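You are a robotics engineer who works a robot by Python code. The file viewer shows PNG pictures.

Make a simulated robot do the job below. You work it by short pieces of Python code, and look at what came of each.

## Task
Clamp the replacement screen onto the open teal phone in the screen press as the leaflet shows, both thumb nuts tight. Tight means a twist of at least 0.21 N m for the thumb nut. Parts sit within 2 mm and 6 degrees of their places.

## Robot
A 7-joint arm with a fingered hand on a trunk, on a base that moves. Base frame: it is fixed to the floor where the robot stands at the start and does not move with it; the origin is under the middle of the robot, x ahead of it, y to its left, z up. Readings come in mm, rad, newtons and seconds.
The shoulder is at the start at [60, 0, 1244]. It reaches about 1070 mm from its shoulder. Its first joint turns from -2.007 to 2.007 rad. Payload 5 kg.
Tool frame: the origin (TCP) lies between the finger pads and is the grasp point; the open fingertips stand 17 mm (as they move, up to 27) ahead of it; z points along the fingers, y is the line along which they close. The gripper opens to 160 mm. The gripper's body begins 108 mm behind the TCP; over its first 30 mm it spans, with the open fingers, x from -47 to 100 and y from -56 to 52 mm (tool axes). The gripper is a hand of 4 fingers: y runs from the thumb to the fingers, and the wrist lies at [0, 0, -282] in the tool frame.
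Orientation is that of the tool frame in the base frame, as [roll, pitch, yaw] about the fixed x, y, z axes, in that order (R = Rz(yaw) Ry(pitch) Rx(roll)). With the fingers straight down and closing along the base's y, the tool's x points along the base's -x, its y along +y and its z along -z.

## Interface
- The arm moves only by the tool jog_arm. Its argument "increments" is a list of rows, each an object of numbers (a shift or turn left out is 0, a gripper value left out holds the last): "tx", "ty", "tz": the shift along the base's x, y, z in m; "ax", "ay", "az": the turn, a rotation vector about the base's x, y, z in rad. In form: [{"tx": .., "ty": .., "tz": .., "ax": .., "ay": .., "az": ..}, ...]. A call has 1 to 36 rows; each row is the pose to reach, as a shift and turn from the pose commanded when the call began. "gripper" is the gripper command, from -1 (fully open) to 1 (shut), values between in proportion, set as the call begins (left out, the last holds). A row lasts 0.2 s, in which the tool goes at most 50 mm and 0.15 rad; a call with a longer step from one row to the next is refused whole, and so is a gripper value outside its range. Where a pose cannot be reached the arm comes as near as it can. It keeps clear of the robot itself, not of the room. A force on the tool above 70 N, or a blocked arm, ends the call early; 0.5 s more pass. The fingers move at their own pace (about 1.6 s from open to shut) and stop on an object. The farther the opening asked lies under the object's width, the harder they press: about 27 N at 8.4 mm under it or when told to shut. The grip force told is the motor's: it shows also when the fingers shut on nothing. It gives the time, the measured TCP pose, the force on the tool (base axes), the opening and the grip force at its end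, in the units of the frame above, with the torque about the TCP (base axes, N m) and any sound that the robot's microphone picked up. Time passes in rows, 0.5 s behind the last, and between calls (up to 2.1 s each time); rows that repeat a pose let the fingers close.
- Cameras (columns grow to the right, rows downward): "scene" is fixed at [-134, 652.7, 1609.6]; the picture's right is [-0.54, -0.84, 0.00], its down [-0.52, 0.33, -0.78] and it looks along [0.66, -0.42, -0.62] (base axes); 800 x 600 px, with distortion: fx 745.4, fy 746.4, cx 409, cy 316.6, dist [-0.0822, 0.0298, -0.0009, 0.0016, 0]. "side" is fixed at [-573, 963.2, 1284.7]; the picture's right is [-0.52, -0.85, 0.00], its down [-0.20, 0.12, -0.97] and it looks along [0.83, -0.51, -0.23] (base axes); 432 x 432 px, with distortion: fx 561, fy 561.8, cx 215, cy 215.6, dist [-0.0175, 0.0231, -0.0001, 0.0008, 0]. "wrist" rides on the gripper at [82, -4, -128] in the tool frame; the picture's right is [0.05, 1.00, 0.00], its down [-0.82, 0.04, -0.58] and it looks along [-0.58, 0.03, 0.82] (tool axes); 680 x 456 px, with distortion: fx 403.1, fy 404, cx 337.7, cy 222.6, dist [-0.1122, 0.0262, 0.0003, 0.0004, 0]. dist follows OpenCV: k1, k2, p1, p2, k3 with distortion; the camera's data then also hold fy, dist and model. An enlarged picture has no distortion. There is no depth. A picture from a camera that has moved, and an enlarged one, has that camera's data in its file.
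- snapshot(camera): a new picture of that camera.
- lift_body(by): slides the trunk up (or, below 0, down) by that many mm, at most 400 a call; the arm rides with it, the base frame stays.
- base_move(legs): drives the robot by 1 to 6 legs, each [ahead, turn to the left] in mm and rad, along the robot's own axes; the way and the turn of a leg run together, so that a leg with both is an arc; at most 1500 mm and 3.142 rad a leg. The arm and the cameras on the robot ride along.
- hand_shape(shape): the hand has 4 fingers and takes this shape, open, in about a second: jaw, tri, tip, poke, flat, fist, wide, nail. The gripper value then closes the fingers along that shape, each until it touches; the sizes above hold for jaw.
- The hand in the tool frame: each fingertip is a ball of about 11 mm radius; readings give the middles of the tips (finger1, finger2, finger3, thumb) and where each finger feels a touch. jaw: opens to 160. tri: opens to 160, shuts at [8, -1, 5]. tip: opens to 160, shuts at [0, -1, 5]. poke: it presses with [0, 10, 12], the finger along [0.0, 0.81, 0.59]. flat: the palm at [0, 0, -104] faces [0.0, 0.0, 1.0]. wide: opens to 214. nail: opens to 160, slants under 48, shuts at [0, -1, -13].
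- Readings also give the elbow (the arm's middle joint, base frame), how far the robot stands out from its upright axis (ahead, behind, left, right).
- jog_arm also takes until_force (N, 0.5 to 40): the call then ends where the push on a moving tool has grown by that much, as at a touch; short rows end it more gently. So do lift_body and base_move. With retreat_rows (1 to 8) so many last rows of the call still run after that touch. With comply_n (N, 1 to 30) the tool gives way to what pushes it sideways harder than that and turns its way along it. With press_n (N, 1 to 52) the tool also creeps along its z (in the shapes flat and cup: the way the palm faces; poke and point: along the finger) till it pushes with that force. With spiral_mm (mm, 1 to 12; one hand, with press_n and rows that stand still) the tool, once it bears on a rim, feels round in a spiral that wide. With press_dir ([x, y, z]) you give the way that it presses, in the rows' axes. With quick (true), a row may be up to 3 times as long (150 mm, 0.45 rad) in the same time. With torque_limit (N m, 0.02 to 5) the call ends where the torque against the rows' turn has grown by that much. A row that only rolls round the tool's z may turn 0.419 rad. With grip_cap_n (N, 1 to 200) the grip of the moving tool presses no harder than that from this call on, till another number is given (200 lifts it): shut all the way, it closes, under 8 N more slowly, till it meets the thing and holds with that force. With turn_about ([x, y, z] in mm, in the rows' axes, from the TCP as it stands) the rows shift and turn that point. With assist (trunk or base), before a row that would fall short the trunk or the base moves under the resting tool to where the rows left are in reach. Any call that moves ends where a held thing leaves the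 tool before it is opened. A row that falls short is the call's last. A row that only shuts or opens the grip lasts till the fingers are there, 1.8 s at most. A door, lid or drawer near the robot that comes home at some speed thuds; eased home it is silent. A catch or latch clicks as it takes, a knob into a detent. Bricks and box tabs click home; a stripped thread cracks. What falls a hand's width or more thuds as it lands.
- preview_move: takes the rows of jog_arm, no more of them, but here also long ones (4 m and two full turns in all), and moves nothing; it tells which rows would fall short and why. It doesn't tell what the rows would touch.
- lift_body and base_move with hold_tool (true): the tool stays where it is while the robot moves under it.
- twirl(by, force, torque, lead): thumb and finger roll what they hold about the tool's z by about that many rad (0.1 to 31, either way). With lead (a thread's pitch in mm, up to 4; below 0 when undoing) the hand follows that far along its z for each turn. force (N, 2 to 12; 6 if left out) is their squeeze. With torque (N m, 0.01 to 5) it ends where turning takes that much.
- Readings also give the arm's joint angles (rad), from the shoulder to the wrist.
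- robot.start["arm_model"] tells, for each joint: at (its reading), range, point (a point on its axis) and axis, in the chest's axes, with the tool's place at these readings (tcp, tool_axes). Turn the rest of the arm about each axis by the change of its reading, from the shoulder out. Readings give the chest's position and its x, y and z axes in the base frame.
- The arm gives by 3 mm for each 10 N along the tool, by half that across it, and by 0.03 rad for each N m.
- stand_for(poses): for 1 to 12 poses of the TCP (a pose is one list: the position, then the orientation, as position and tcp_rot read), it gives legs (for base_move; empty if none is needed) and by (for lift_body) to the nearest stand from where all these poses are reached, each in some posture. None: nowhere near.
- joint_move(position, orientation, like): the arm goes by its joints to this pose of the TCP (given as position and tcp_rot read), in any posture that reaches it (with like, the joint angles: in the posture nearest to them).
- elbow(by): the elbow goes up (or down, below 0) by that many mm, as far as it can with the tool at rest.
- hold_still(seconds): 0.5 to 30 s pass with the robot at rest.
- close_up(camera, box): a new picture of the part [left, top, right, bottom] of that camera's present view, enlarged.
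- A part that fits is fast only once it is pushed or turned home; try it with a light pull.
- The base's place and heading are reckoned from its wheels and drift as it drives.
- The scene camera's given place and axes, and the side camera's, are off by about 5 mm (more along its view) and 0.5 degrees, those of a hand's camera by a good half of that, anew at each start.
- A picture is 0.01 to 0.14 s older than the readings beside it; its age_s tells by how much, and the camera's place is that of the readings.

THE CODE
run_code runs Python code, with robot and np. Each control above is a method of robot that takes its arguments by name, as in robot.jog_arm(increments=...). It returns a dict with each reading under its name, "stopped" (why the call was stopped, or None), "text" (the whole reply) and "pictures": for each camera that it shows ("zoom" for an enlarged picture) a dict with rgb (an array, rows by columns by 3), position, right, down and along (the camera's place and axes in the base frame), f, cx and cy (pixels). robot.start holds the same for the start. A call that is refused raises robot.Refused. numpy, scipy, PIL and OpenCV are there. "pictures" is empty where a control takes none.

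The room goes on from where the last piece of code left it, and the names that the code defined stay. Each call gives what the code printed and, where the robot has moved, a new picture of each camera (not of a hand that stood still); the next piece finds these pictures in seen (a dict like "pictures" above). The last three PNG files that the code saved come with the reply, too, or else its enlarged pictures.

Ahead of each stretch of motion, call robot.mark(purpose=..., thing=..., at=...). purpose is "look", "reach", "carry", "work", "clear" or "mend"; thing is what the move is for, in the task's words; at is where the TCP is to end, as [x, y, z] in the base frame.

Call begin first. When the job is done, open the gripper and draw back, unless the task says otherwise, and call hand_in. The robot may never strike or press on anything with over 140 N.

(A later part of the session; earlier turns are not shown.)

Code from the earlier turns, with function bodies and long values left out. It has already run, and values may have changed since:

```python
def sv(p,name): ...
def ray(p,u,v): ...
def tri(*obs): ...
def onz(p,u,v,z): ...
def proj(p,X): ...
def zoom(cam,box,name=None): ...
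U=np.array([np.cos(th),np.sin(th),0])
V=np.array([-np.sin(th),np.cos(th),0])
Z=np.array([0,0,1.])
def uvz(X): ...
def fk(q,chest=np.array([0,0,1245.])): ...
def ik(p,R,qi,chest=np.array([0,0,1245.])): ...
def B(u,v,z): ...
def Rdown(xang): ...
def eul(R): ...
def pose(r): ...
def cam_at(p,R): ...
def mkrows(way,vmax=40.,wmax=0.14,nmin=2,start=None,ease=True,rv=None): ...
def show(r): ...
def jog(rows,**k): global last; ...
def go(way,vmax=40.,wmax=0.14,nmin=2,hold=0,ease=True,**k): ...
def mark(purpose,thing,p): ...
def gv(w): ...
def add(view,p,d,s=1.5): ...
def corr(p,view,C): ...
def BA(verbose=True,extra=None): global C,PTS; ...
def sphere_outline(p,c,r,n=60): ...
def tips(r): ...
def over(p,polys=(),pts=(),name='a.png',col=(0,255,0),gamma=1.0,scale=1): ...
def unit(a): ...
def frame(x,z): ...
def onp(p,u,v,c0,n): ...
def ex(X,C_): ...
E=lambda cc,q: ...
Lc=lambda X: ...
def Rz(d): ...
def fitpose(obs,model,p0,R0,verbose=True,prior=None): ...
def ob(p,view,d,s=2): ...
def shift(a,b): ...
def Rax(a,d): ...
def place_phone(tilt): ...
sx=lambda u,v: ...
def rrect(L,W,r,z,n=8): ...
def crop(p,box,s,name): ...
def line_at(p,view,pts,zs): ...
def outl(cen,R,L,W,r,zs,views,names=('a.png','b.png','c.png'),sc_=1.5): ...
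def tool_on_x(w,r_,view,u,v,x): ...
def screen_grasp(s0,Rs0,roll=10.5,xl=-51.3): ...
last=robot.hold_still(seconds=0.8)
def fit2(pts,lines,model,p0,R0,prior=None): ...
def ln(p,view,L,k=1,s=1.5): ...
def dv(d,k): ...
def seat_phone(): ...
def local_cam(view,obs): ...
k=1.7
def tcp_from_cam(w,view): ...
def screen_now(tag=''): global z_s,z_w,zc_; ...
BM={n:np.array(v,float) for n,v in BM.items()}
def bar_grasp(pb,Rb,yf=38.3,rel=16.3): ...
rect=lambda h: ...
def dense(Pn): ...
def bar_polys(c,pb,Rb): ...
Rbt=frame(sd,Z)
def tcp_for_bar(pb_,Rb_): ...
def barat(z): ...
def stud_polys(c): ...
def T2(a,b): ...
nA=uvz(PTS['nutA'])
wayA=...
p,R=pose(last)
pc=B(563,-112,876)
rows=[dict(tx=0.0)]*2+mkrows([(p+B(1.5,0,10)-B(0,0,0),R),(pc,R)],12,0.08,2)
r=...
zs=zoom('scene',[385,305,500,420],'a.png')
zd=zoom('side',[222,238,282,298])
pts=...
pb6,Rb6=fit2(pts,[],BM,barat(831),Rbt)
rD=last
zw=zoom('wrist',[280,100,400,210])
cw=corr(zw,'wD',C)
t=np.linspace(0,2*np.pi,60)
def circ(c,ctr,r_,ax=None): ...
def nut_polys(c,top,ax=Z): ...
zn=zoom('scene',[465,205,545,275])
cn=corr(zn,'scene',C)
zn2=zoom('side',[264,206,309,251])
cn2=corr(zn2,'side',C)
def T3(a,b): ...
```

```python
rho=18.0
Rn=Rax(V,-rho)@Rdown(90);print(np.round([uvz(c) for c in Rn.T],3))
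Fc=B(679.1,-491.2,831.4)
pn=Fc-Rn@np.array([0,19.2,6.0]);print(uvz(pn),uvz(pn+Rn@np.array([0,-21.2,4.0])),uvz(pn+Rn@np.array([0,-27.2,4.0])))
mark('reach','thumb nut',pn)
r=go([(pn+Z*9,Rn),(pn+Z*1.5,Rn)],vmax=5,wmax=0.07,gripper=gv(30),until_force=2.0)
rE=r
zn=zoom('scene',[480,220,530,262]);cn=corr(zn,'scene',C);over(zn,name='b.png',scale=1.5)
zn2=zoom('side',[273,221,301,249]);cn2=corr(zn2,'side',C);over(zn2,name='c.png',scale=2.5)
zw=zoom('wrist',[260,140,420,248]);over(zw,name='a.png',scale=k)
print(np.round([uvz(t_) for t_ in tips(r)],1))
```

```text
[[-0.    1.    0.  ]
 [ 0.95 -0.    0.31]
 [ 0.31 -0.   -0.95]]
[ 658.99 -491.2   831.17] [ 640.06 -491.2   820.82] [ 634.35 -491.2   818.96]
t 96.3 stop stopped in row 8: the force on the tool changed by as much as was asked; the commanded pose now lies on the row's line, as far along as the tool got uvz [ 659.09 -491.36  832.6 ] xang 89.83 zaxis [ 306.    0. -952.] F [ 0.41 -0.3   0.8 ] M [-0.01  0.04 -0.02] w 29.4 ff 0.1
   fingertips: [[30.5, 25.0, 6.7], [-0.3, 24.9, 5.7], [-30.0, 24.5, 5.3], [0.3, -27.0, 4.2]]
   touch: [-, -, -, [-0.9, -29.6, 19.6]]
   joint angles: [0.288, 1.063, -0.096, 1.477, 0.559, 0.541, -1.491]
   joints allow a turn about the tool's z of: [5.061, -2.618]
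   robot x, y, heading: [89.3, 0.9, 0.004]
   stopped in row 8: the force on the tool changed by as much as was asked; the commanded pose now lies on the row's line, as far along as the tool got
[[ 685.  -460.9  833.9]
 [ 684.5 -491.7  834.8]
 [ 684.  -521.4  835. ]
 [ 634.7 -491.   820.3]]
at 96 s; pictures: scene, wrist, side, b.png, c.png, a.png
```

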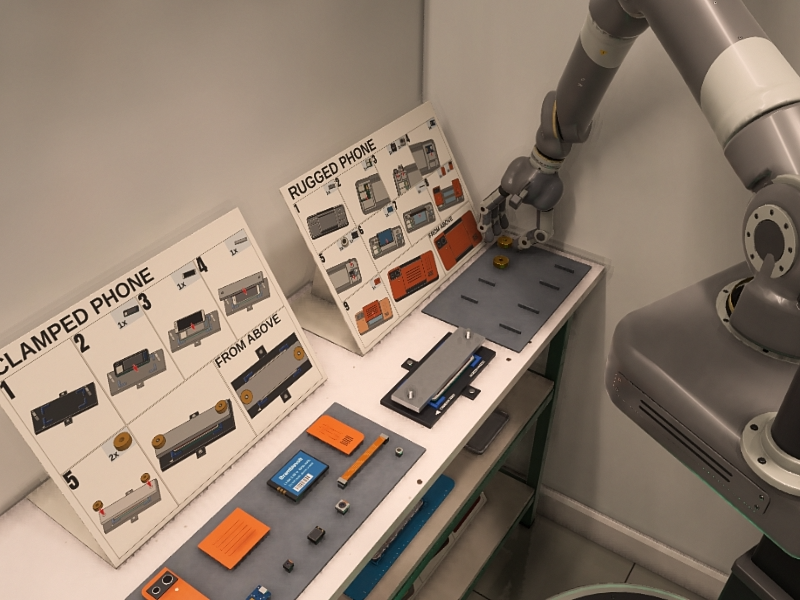

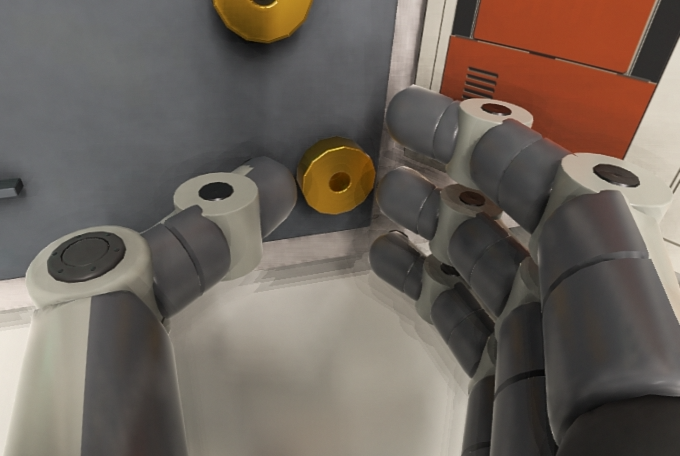

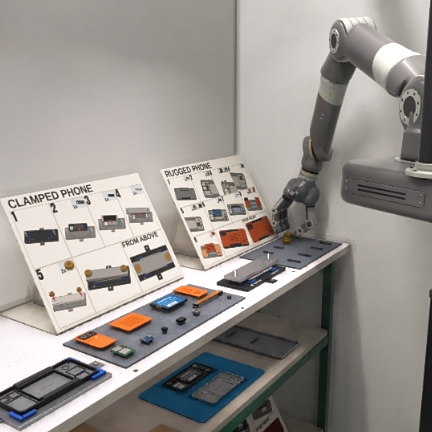

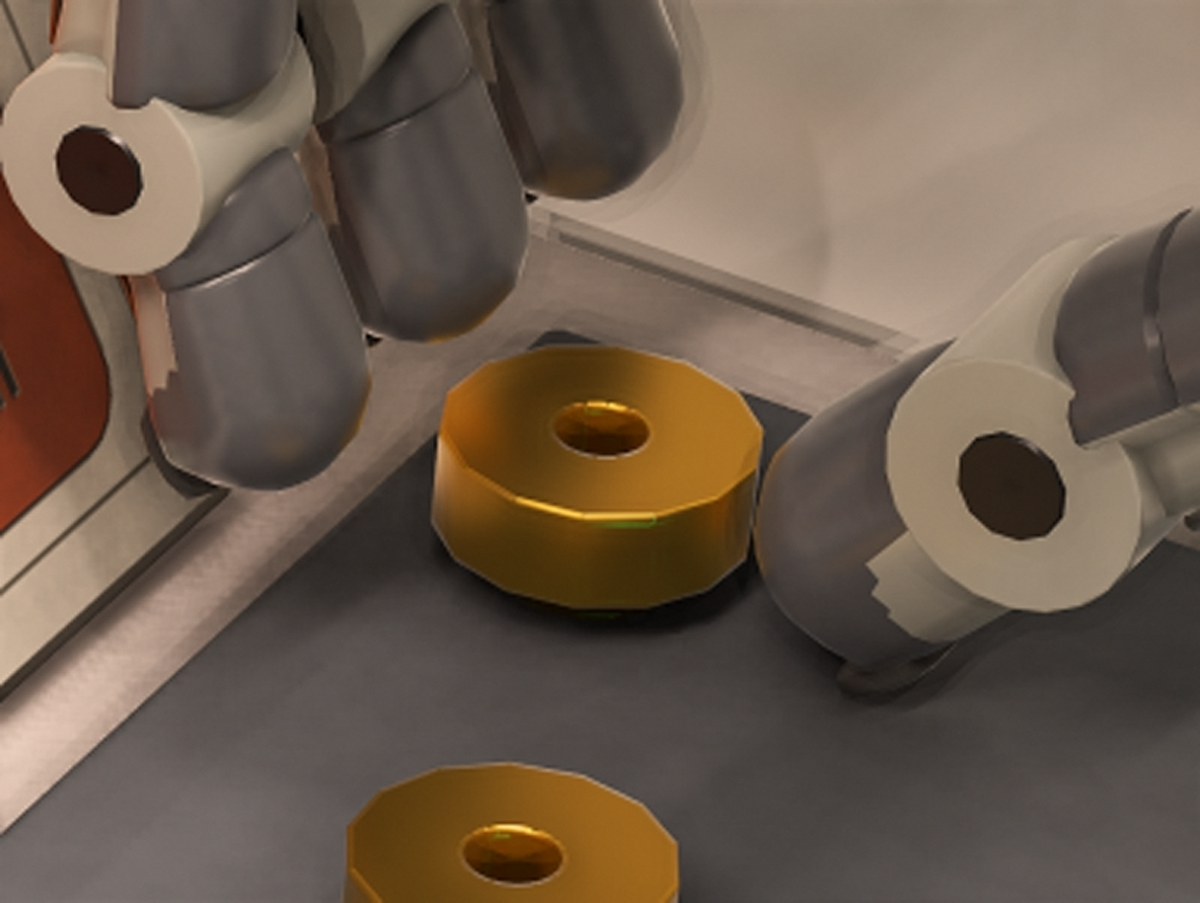

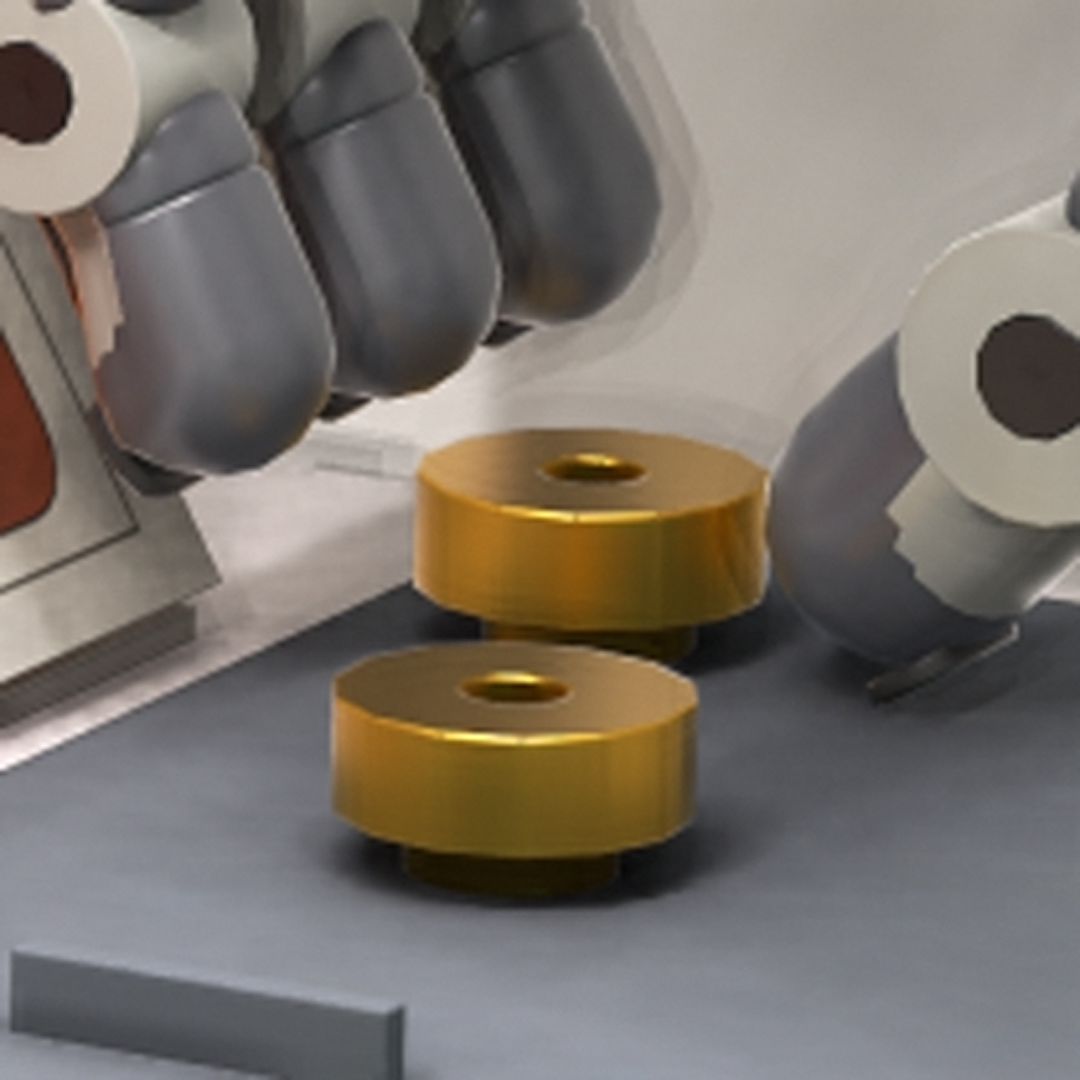

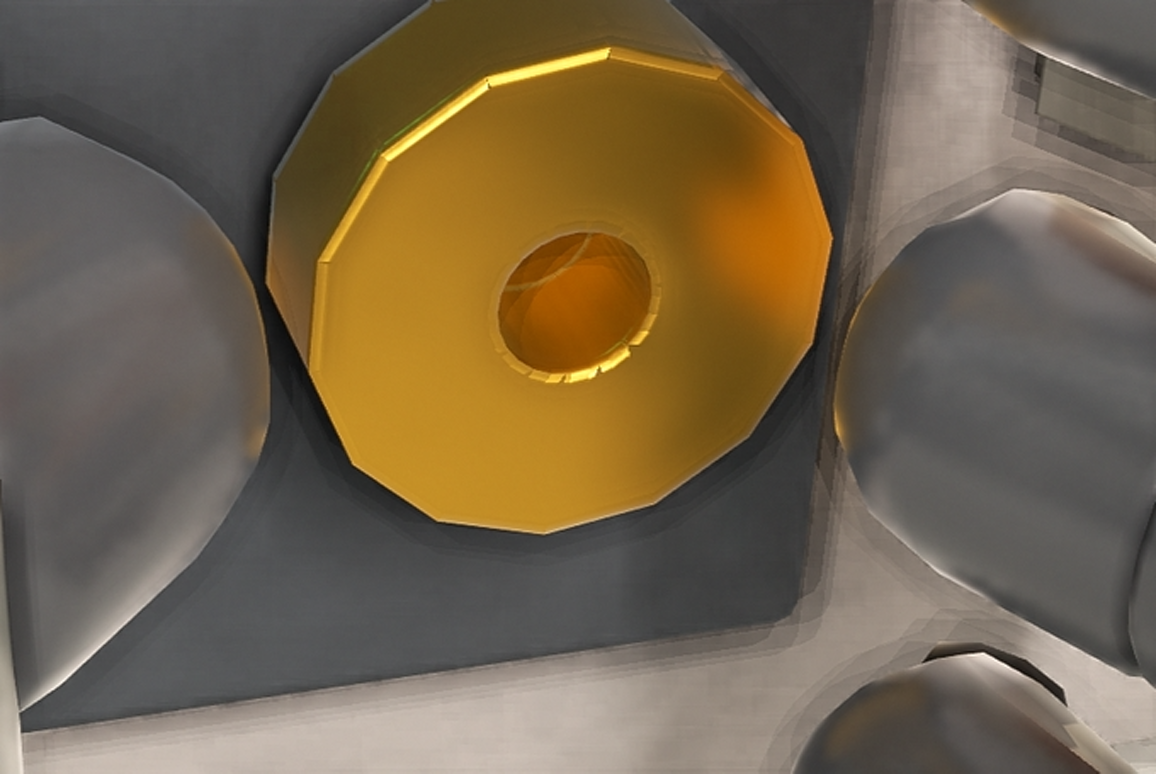

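```python
def T4(a,b):
    X,e=tri((cn,a[0]/1.5,a[1]/1.5),(cn2,b[0]/2.5,b[1]/2.5));return uvz(X),e.round(2)
print('nut top',T4((602,428),(593,468)))
print('thumb nail',T4((840,690),(875,700)))
# nail edges on the planes of the fingers
for nm,v_,px in(('f1 near',-457,(148,494)),('f1 far',-465,(198,482)),('f2 near',-487.5,(328,420)),('f2 far',-495.5,(368,402)),('f3 near',-517.5,(490,346)),('f3 far',-525.5,(528,328))):
    o,d=ray(cn2,px[0]/2.5,px[1]/2.5);s_=(v_-uvz(o)[1])/(d@V);print(nm,uvz(o+s_*d))
print('f1 nail corners',T4((226,491),(198,482)),T4((190,497),(148,494)))
tp=tips(rE)
over(zn2,[sphere_outline(cn2,tp[i],10 if i<3 else 12.3) for i in range(4)],name='c.png',scale=2.5)
over(zn,[sphere_outline(cn,tp[i],10 if i<3 else 12.3) for i in range(4)],name='b.png',scale=1.5)
```

```text
nut top (array([ 665.92, -493.14,  820.15]), array([0.09, 0.09]))
thumb nail (array([ 636.48, -487.14,  805.5 ]), array([0.3, 0.3]))
f1 near [ 689.28 -457.    822.56]
f1 far [ 688.73 -465.    821.91]
f2 near [ 688.08 -487.5   822.48]
f2 far [ 688.37 -495.5   822.27]
f3 near [ 687.91 -517.5   822.52]
f3 far [ 688.29 -525.5   822.35]
f1 nail corners (array([ 686.86, -460.04,  823.26]), array([0.61, 0.61])) (array([ 690.37, -458.81,  822.  ]), array([0.13, 0.13]))
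at 96 s; pictures: c.png, b.png
```

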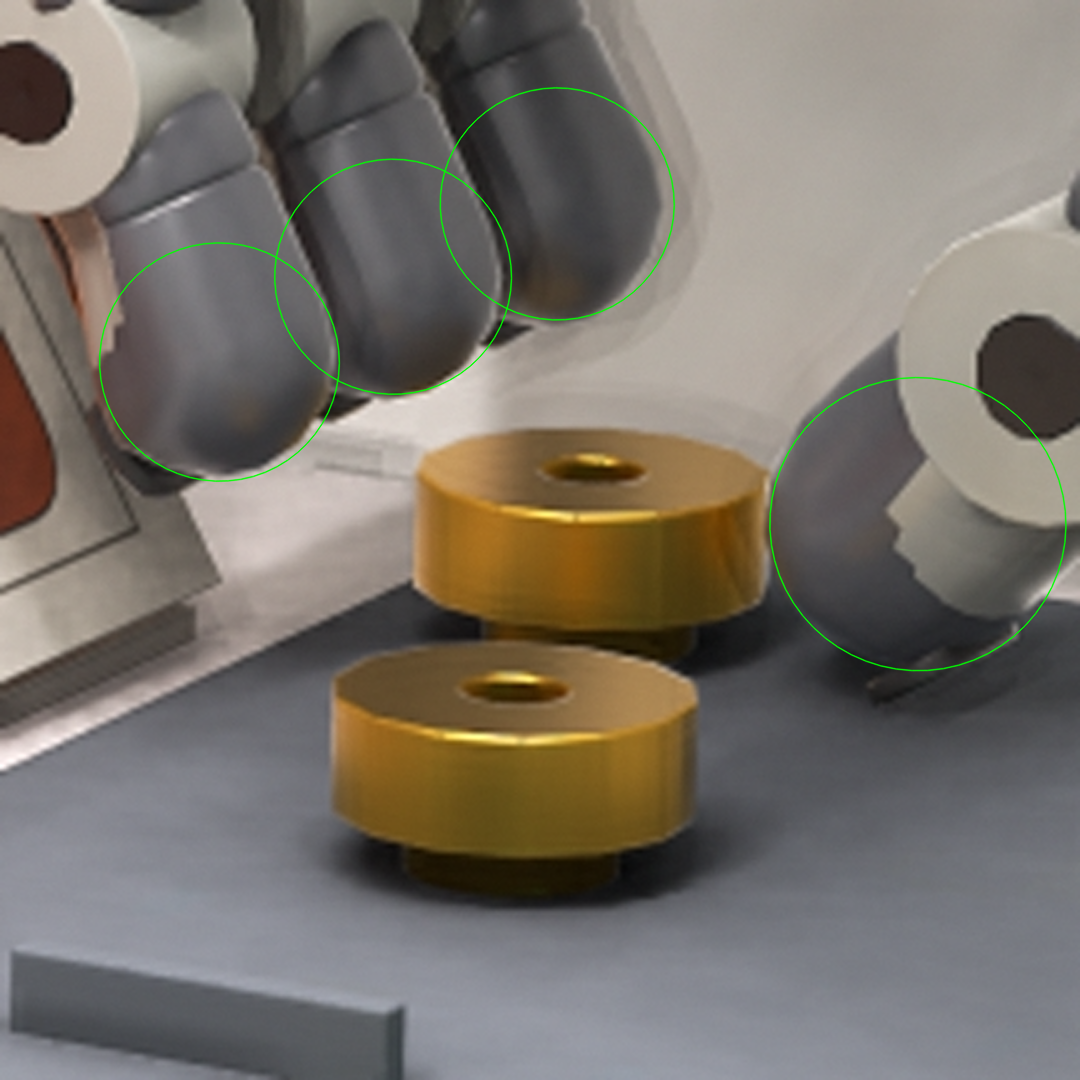

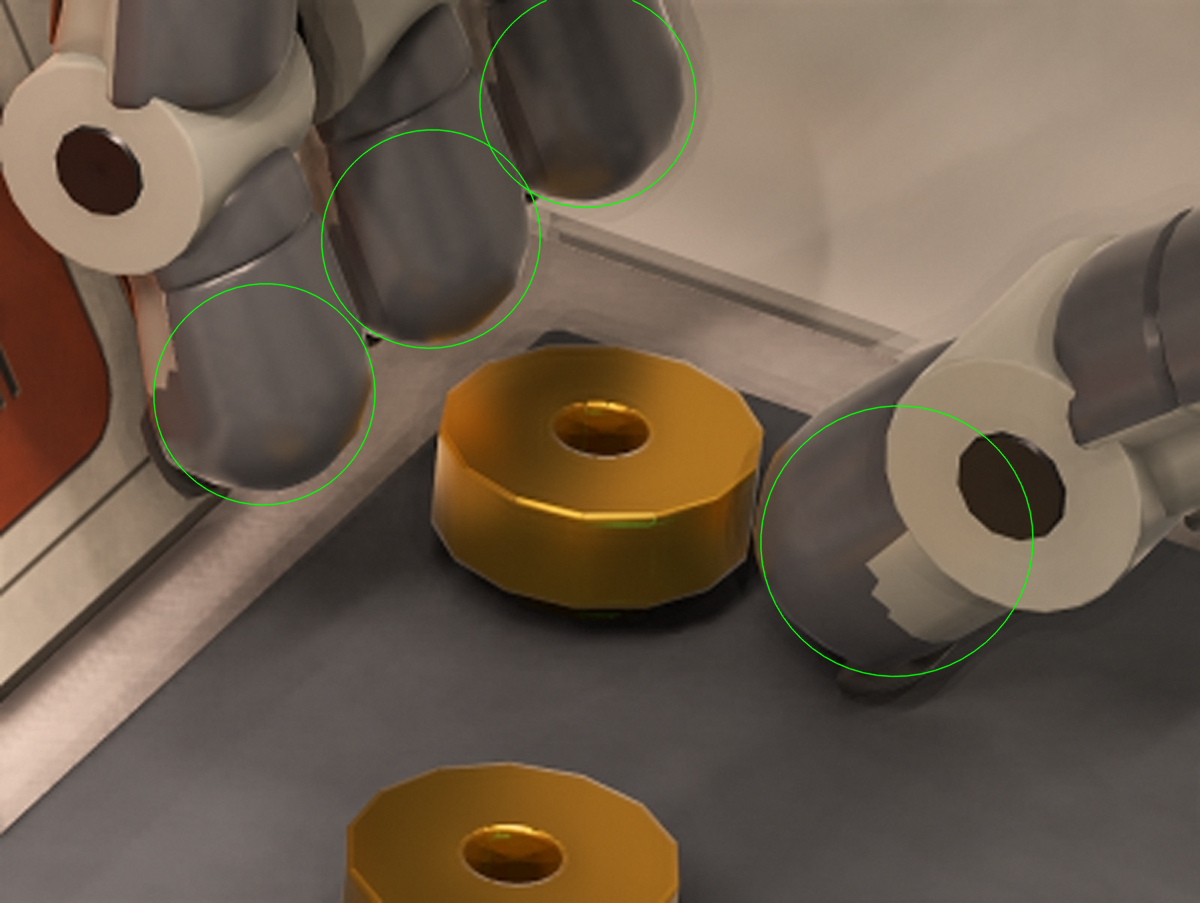

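```python
d=B(-1.1,0,-1.7)-B(0,0,0)
rows=[dict(tx=float(d[0]*f/1e3),ty=float(d[1]*f/1e3),tz=float(d[2]*f/1e3)) for f in(0.3,1.0)]
r=jog(rows,gripper=gv(21.5))
rE=r;tp=tips(r)
zn=zoom('scene',[480,220,530,262]);cn=corr(zn,'scene',C);over(zn,name='b.png',scale=1.5)
zn2=zoom('side',[273,221,301,249]);cn2=corr(zn2,'side',C);over(zn2,name='c.png',scale=2.5)
zw=zoom('wrist',[260,130,420,238]);over(zw,name='a.png',scale=k)
print(np.round([uvz(t_) for t_ in tp],1))
```

```text
t 97.6 stop None uvz [ 659.1  -490.37  833.7 ] xang 89.83 zaxis [ 306.   -1. -952.] F [0.15 0.81 1.8 ] M [-0.04  0.02 -0.01] w 20.2 ff 0.2
   fingertips: [[30.1, 21.1, 5.6], [-0.3, 22.2, 6.8], [-29.6, 21.0, 6.2], [-0.3, -24.7, 4.9]]
   touch: [-, -, -, [-0.3, -26.5, 20.0]]
   joint angles: [0.29, 1.061, -0.094, 1.482, 0.56, 0.538, -1.492]
   joints allow a turn about the tool's z of: [5.061, -2.618]
   robot x, y, heading: [89.4, 0.9, 0.004]
[[ 681.  -460.3  834.8]
 [ 682.3 -490.7  834. ]
 [ 680.9 -520.   834.2]
 [ 637.1 -490.6  821.5]]
at 98 s; pictures: scene, wrist, side, b.png, c.png, a.png
```

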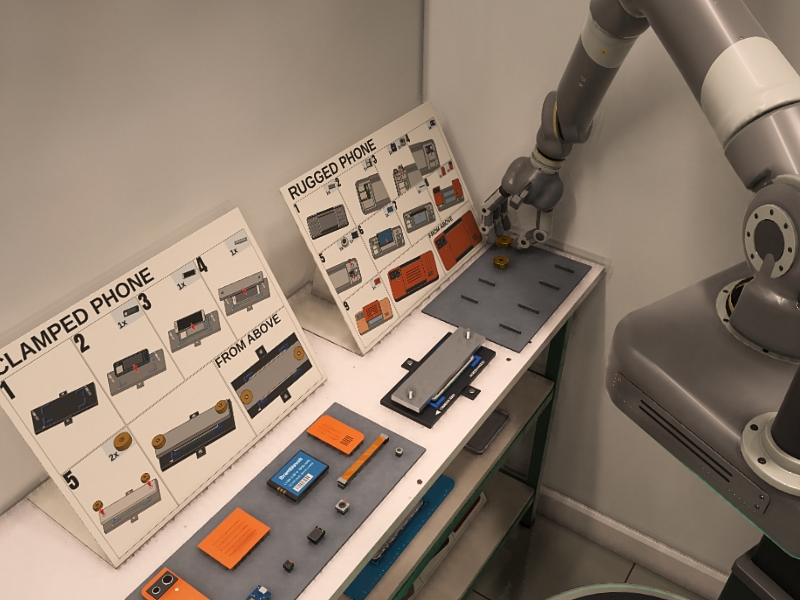

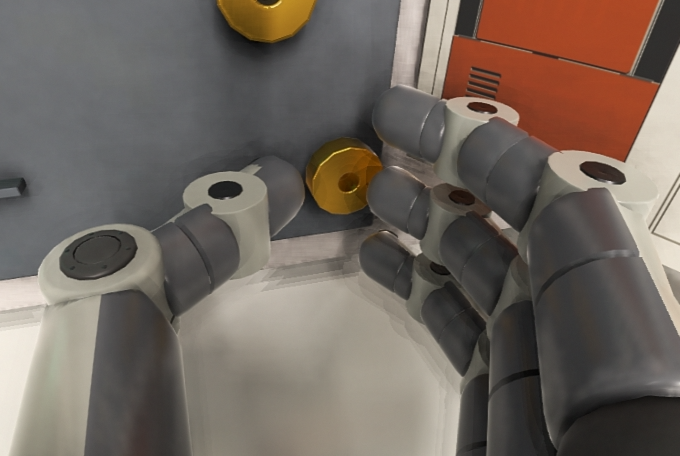

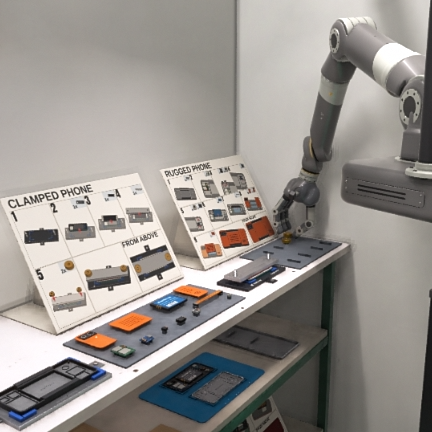

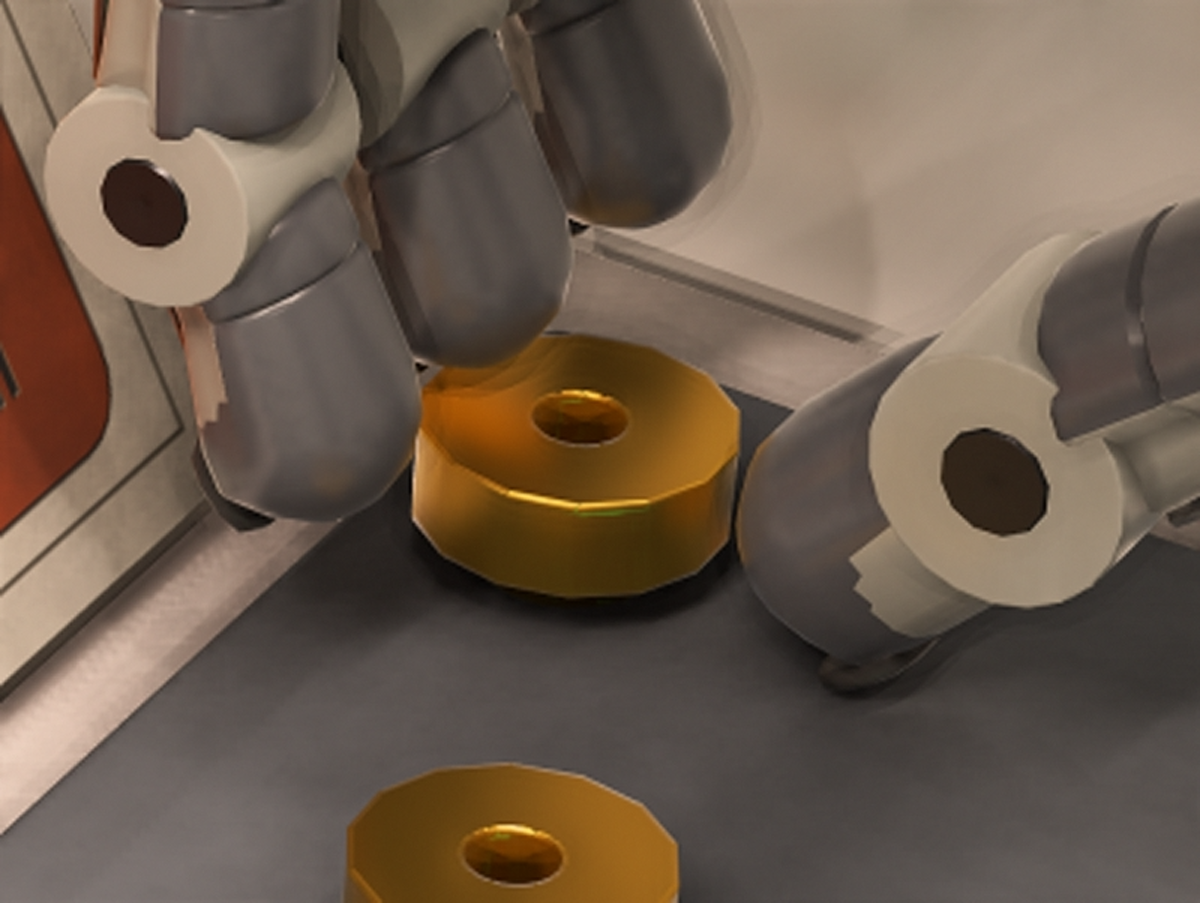

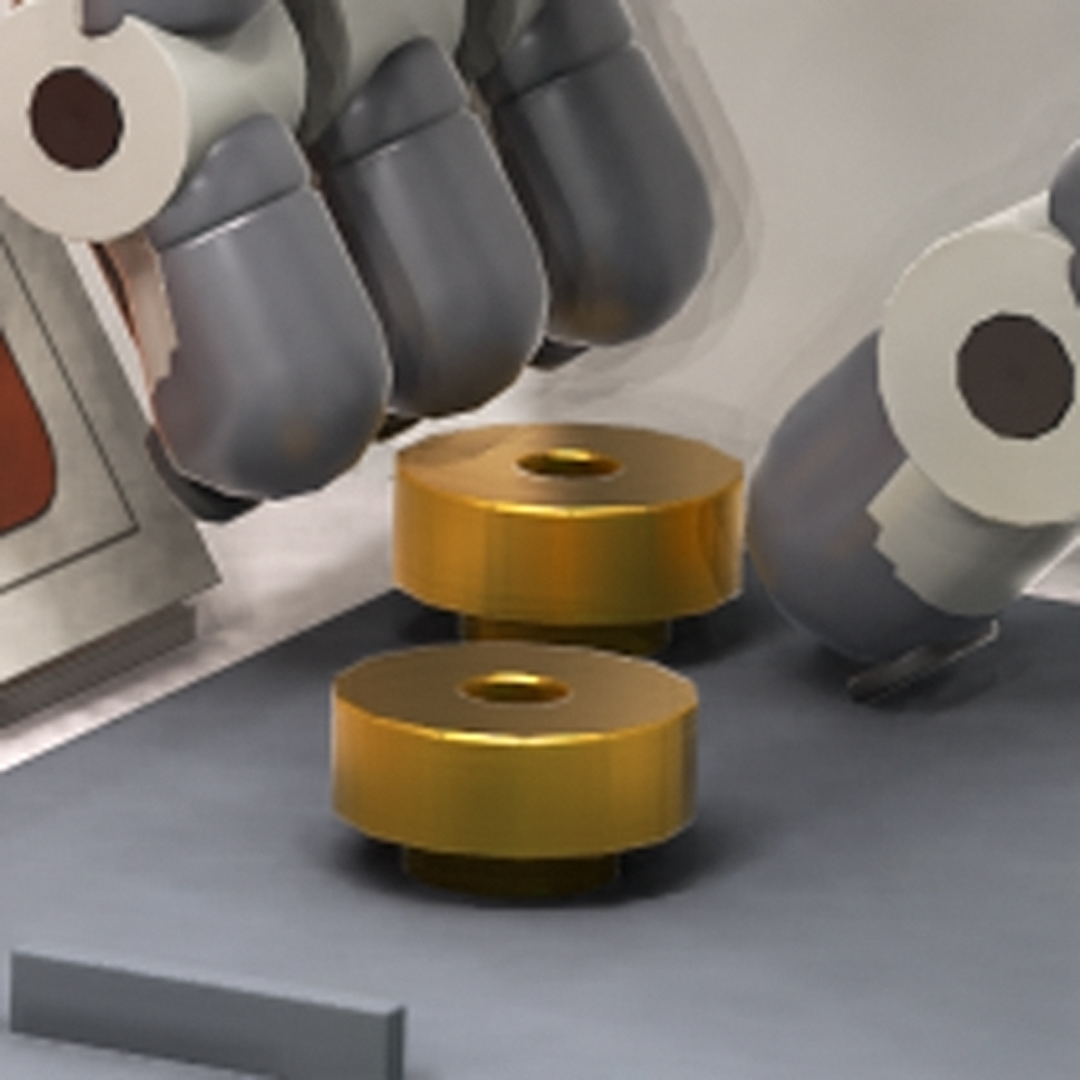

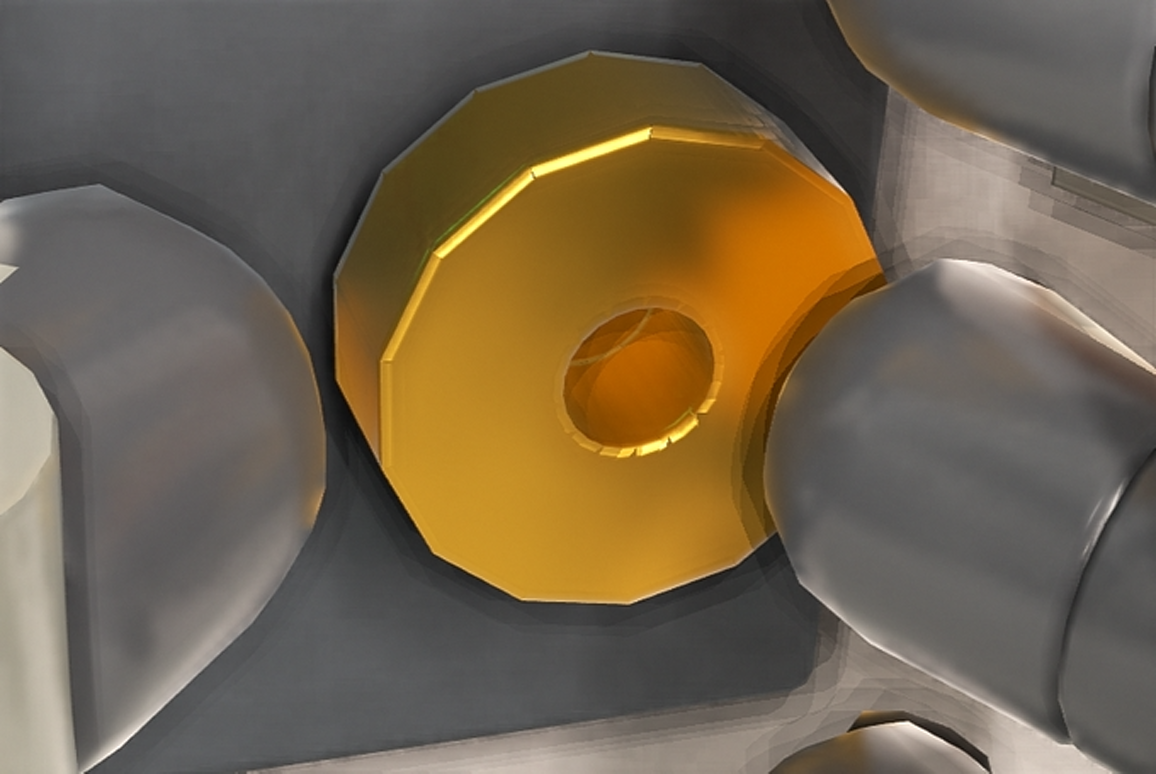

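```python
p,R=pose(last);c=tips(last)[3]
Rr=Rax(V,3.0)
print(uvz(c+Rr@(tips(last)[1]-c)))
r=go([(c+Rr@(p-c)+B(-0.3,-0.4,0.1)-B(0,0,0),Rr@R)],vmax=2,wmax=0.03)
rE=r;tp=tips(r)
zn=zoom('scene',[480,220,530,262]);cn=corr(zn,'scene',C);over(zn,name='b.png',scale=1.5)
zn2=zoom('side',[273,221,301,249]);cn2=corr(zn2,'side',C);over(zn2,name='c.png',scale=2.5)
print(np.round([uvz(t_) for t_ in tp],1))
```

```text
[ 682.91 -490.74  831.63]
t 98.8 stop None uvz [ 658.72 -490.97  831.1 ] xang 90.06 zaxis [ 256.   -1. -967.] F [0.44 0.24 0.2 ] M [ 0.    0.02 -0.03] w 21.4 ff 0.1
   fingertips: [[30.1, 21.1, 5.6], [-0.3, 22.2, 6.8], [-29.6, 21.0, 6.2], [-0.2, -24.0, 4.2]]
   joint angles: [0.229, 1.079, -0.164, 1.442, 0.506, 0.604, -1.429]
   joints allow a turn about the tool's z of: [4.887, -2.618]
   robot x, y, heading: [89.3, 0.9, 0.004]
[[ 680.5 -460.8  831.1]
 [ 681.9 -491.2  830.2]
 [ 680.6 -520.5  830.5]
 [ 636.6 -491.2  820.9]]
at 99 s; pictures: scene, wrist, side, b.png, c.png
```

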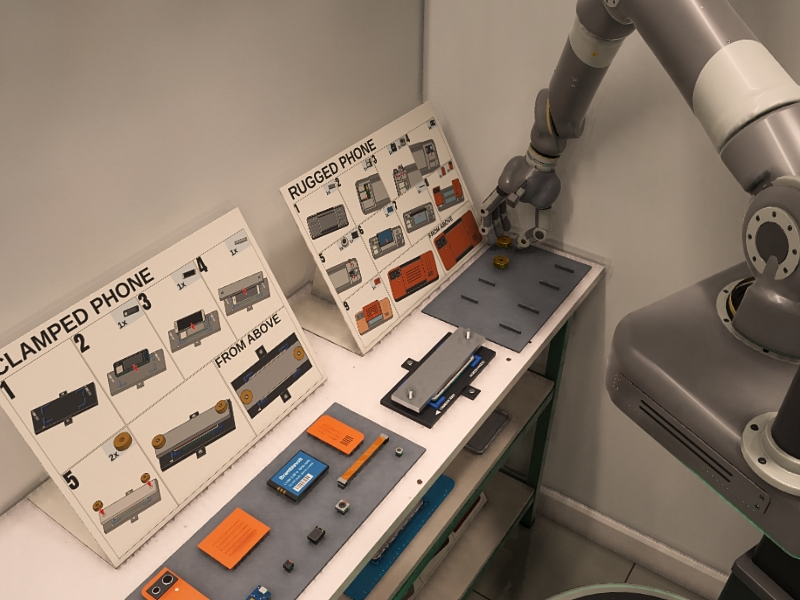

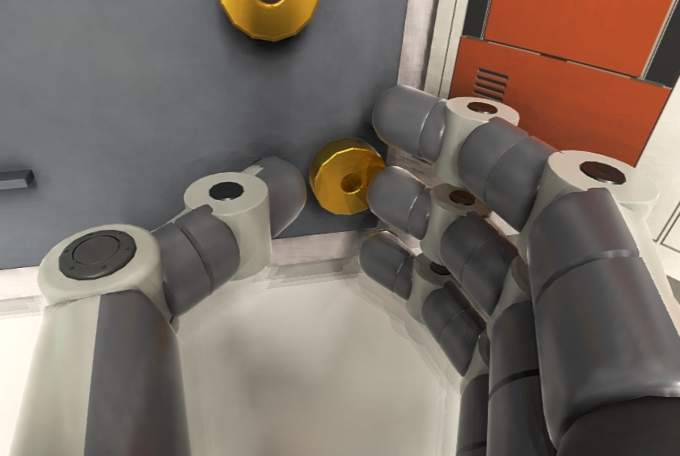

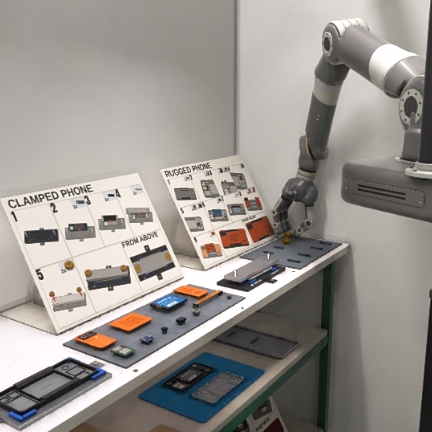

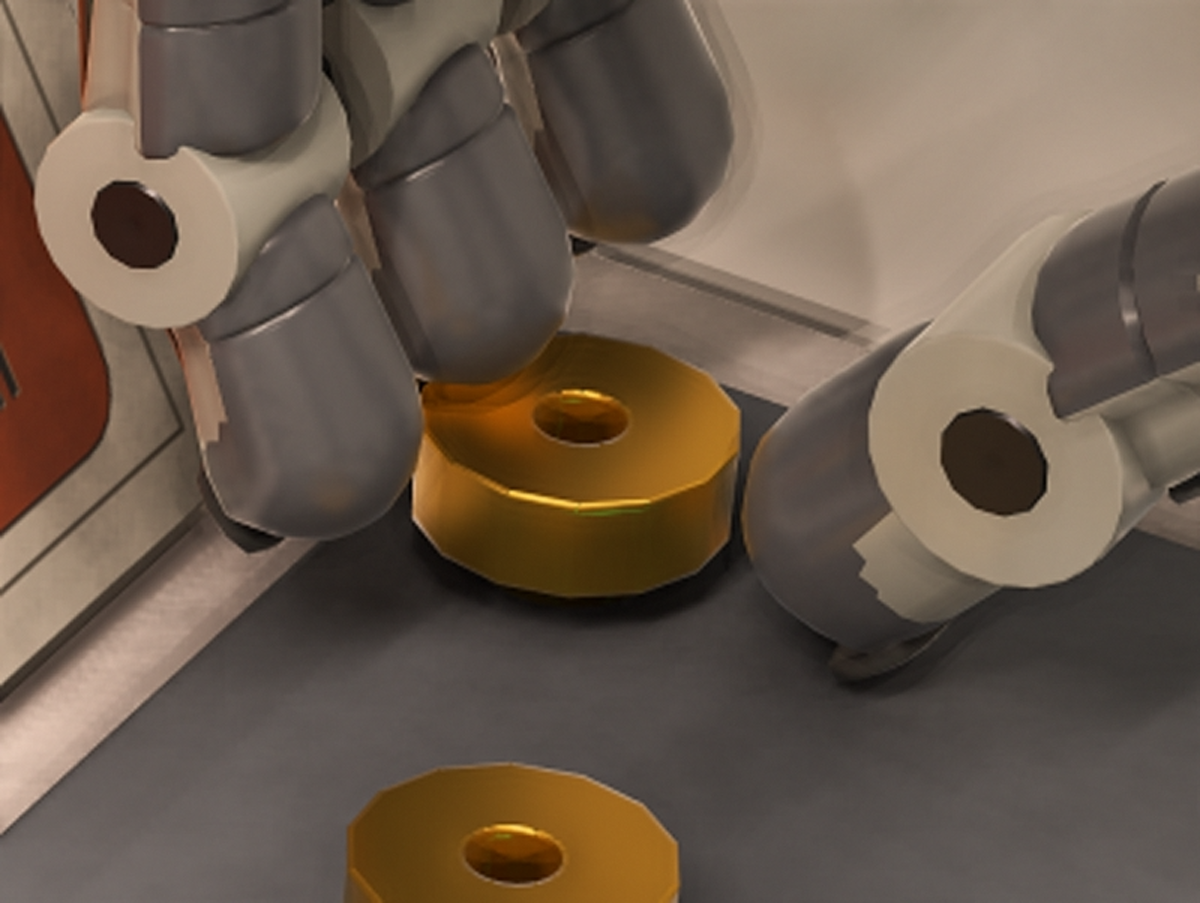

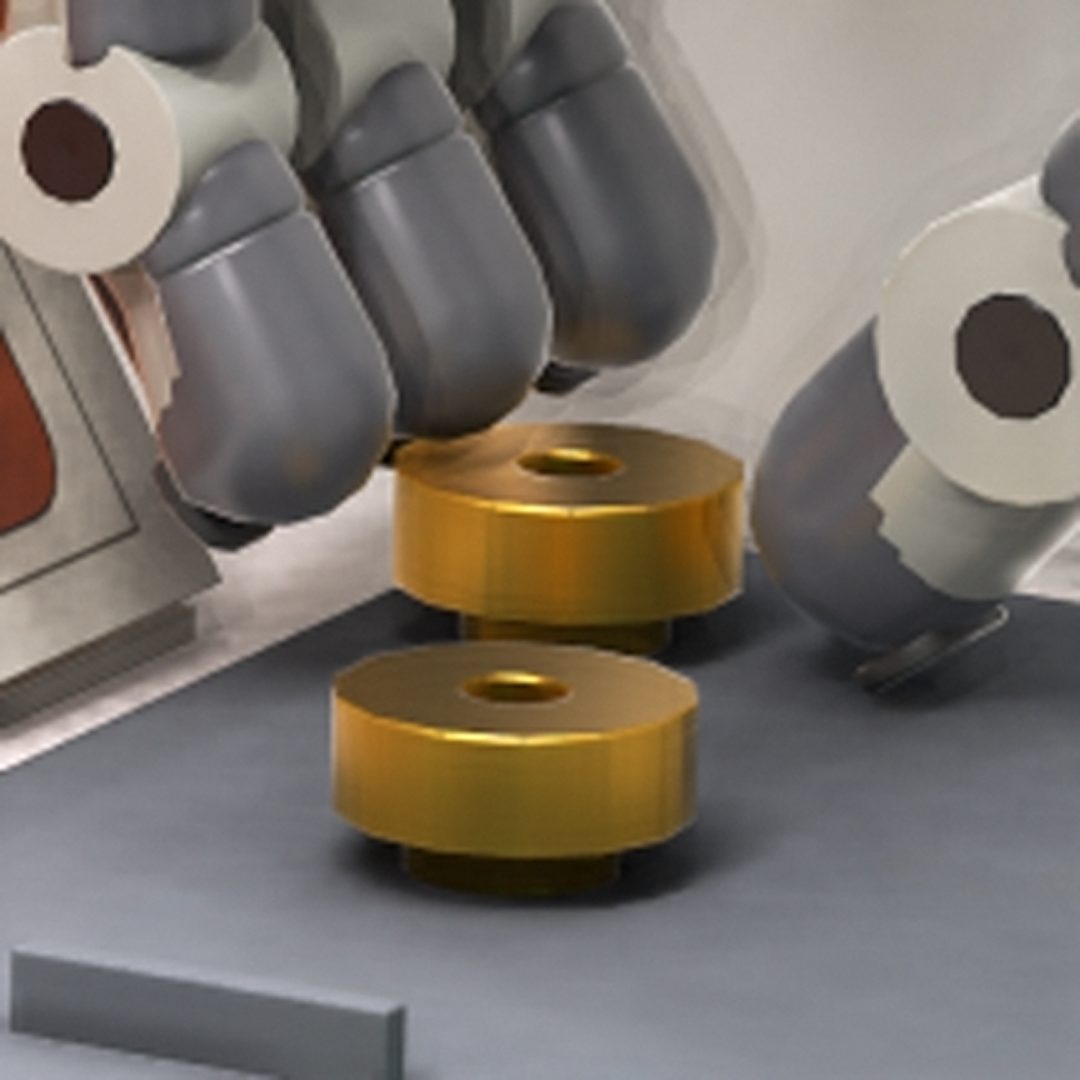

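```python
r=jog([dict(tz=-0.0007)]*8,gripper=1.0,grip_cap_n=7)
rE=r;tp=tips(r)
zn=zoom('scene',[480,220,530,262]);cn=corr(zn,'scene',C);over(zn,name='b.png',scale=1.5)
zn2=zoom('side',[273,221,301,249]);cn2=corr(zn2,'side',C);over(zn2,name='c.png',scale=2.5)
print(np.round([uvz(t_) for t_ in tp],1))
```

```text
t 100.9 stop None uvz [ 659.85 -492.36  831.5 ] xang 89.78 zaxis [ 255.   -5. -967.] F [ 0.83 -0.59  3.1 ] M [ 0.04 -0.12 -0.03] w 8.7 ff 6.7
   mean force: [0.67, 0.32, 2.78]
   fingertips: [[30.0, 8.9, 5.3], [0.2, 20.8, 7.2], [-29.7, 8.2, 4.9], [-0.2, -16.5, 2.8]]
   touch: [-, [1.4, 17.8, 18.5], -, [-0.6, -6.2, 7.7]]
   joint angles: [0.23, 1.079, -0.161, 1.442, 0.51, 0.6, -1.431]
   joints allow a turn about the tool's z of: [4.887, -2.618]
   robot x, y, heading: [89.3, 0.9, 0.004]
[[ 669.9 -462.4  828.5]
 [ 681.8 -492.3  829.8]
 [ 668.9 -522.1  829. ]
 [ 644.6 -492.5  824.6]]
at 101 s; pictures: scene, wrist, side, b.png, c.png
```

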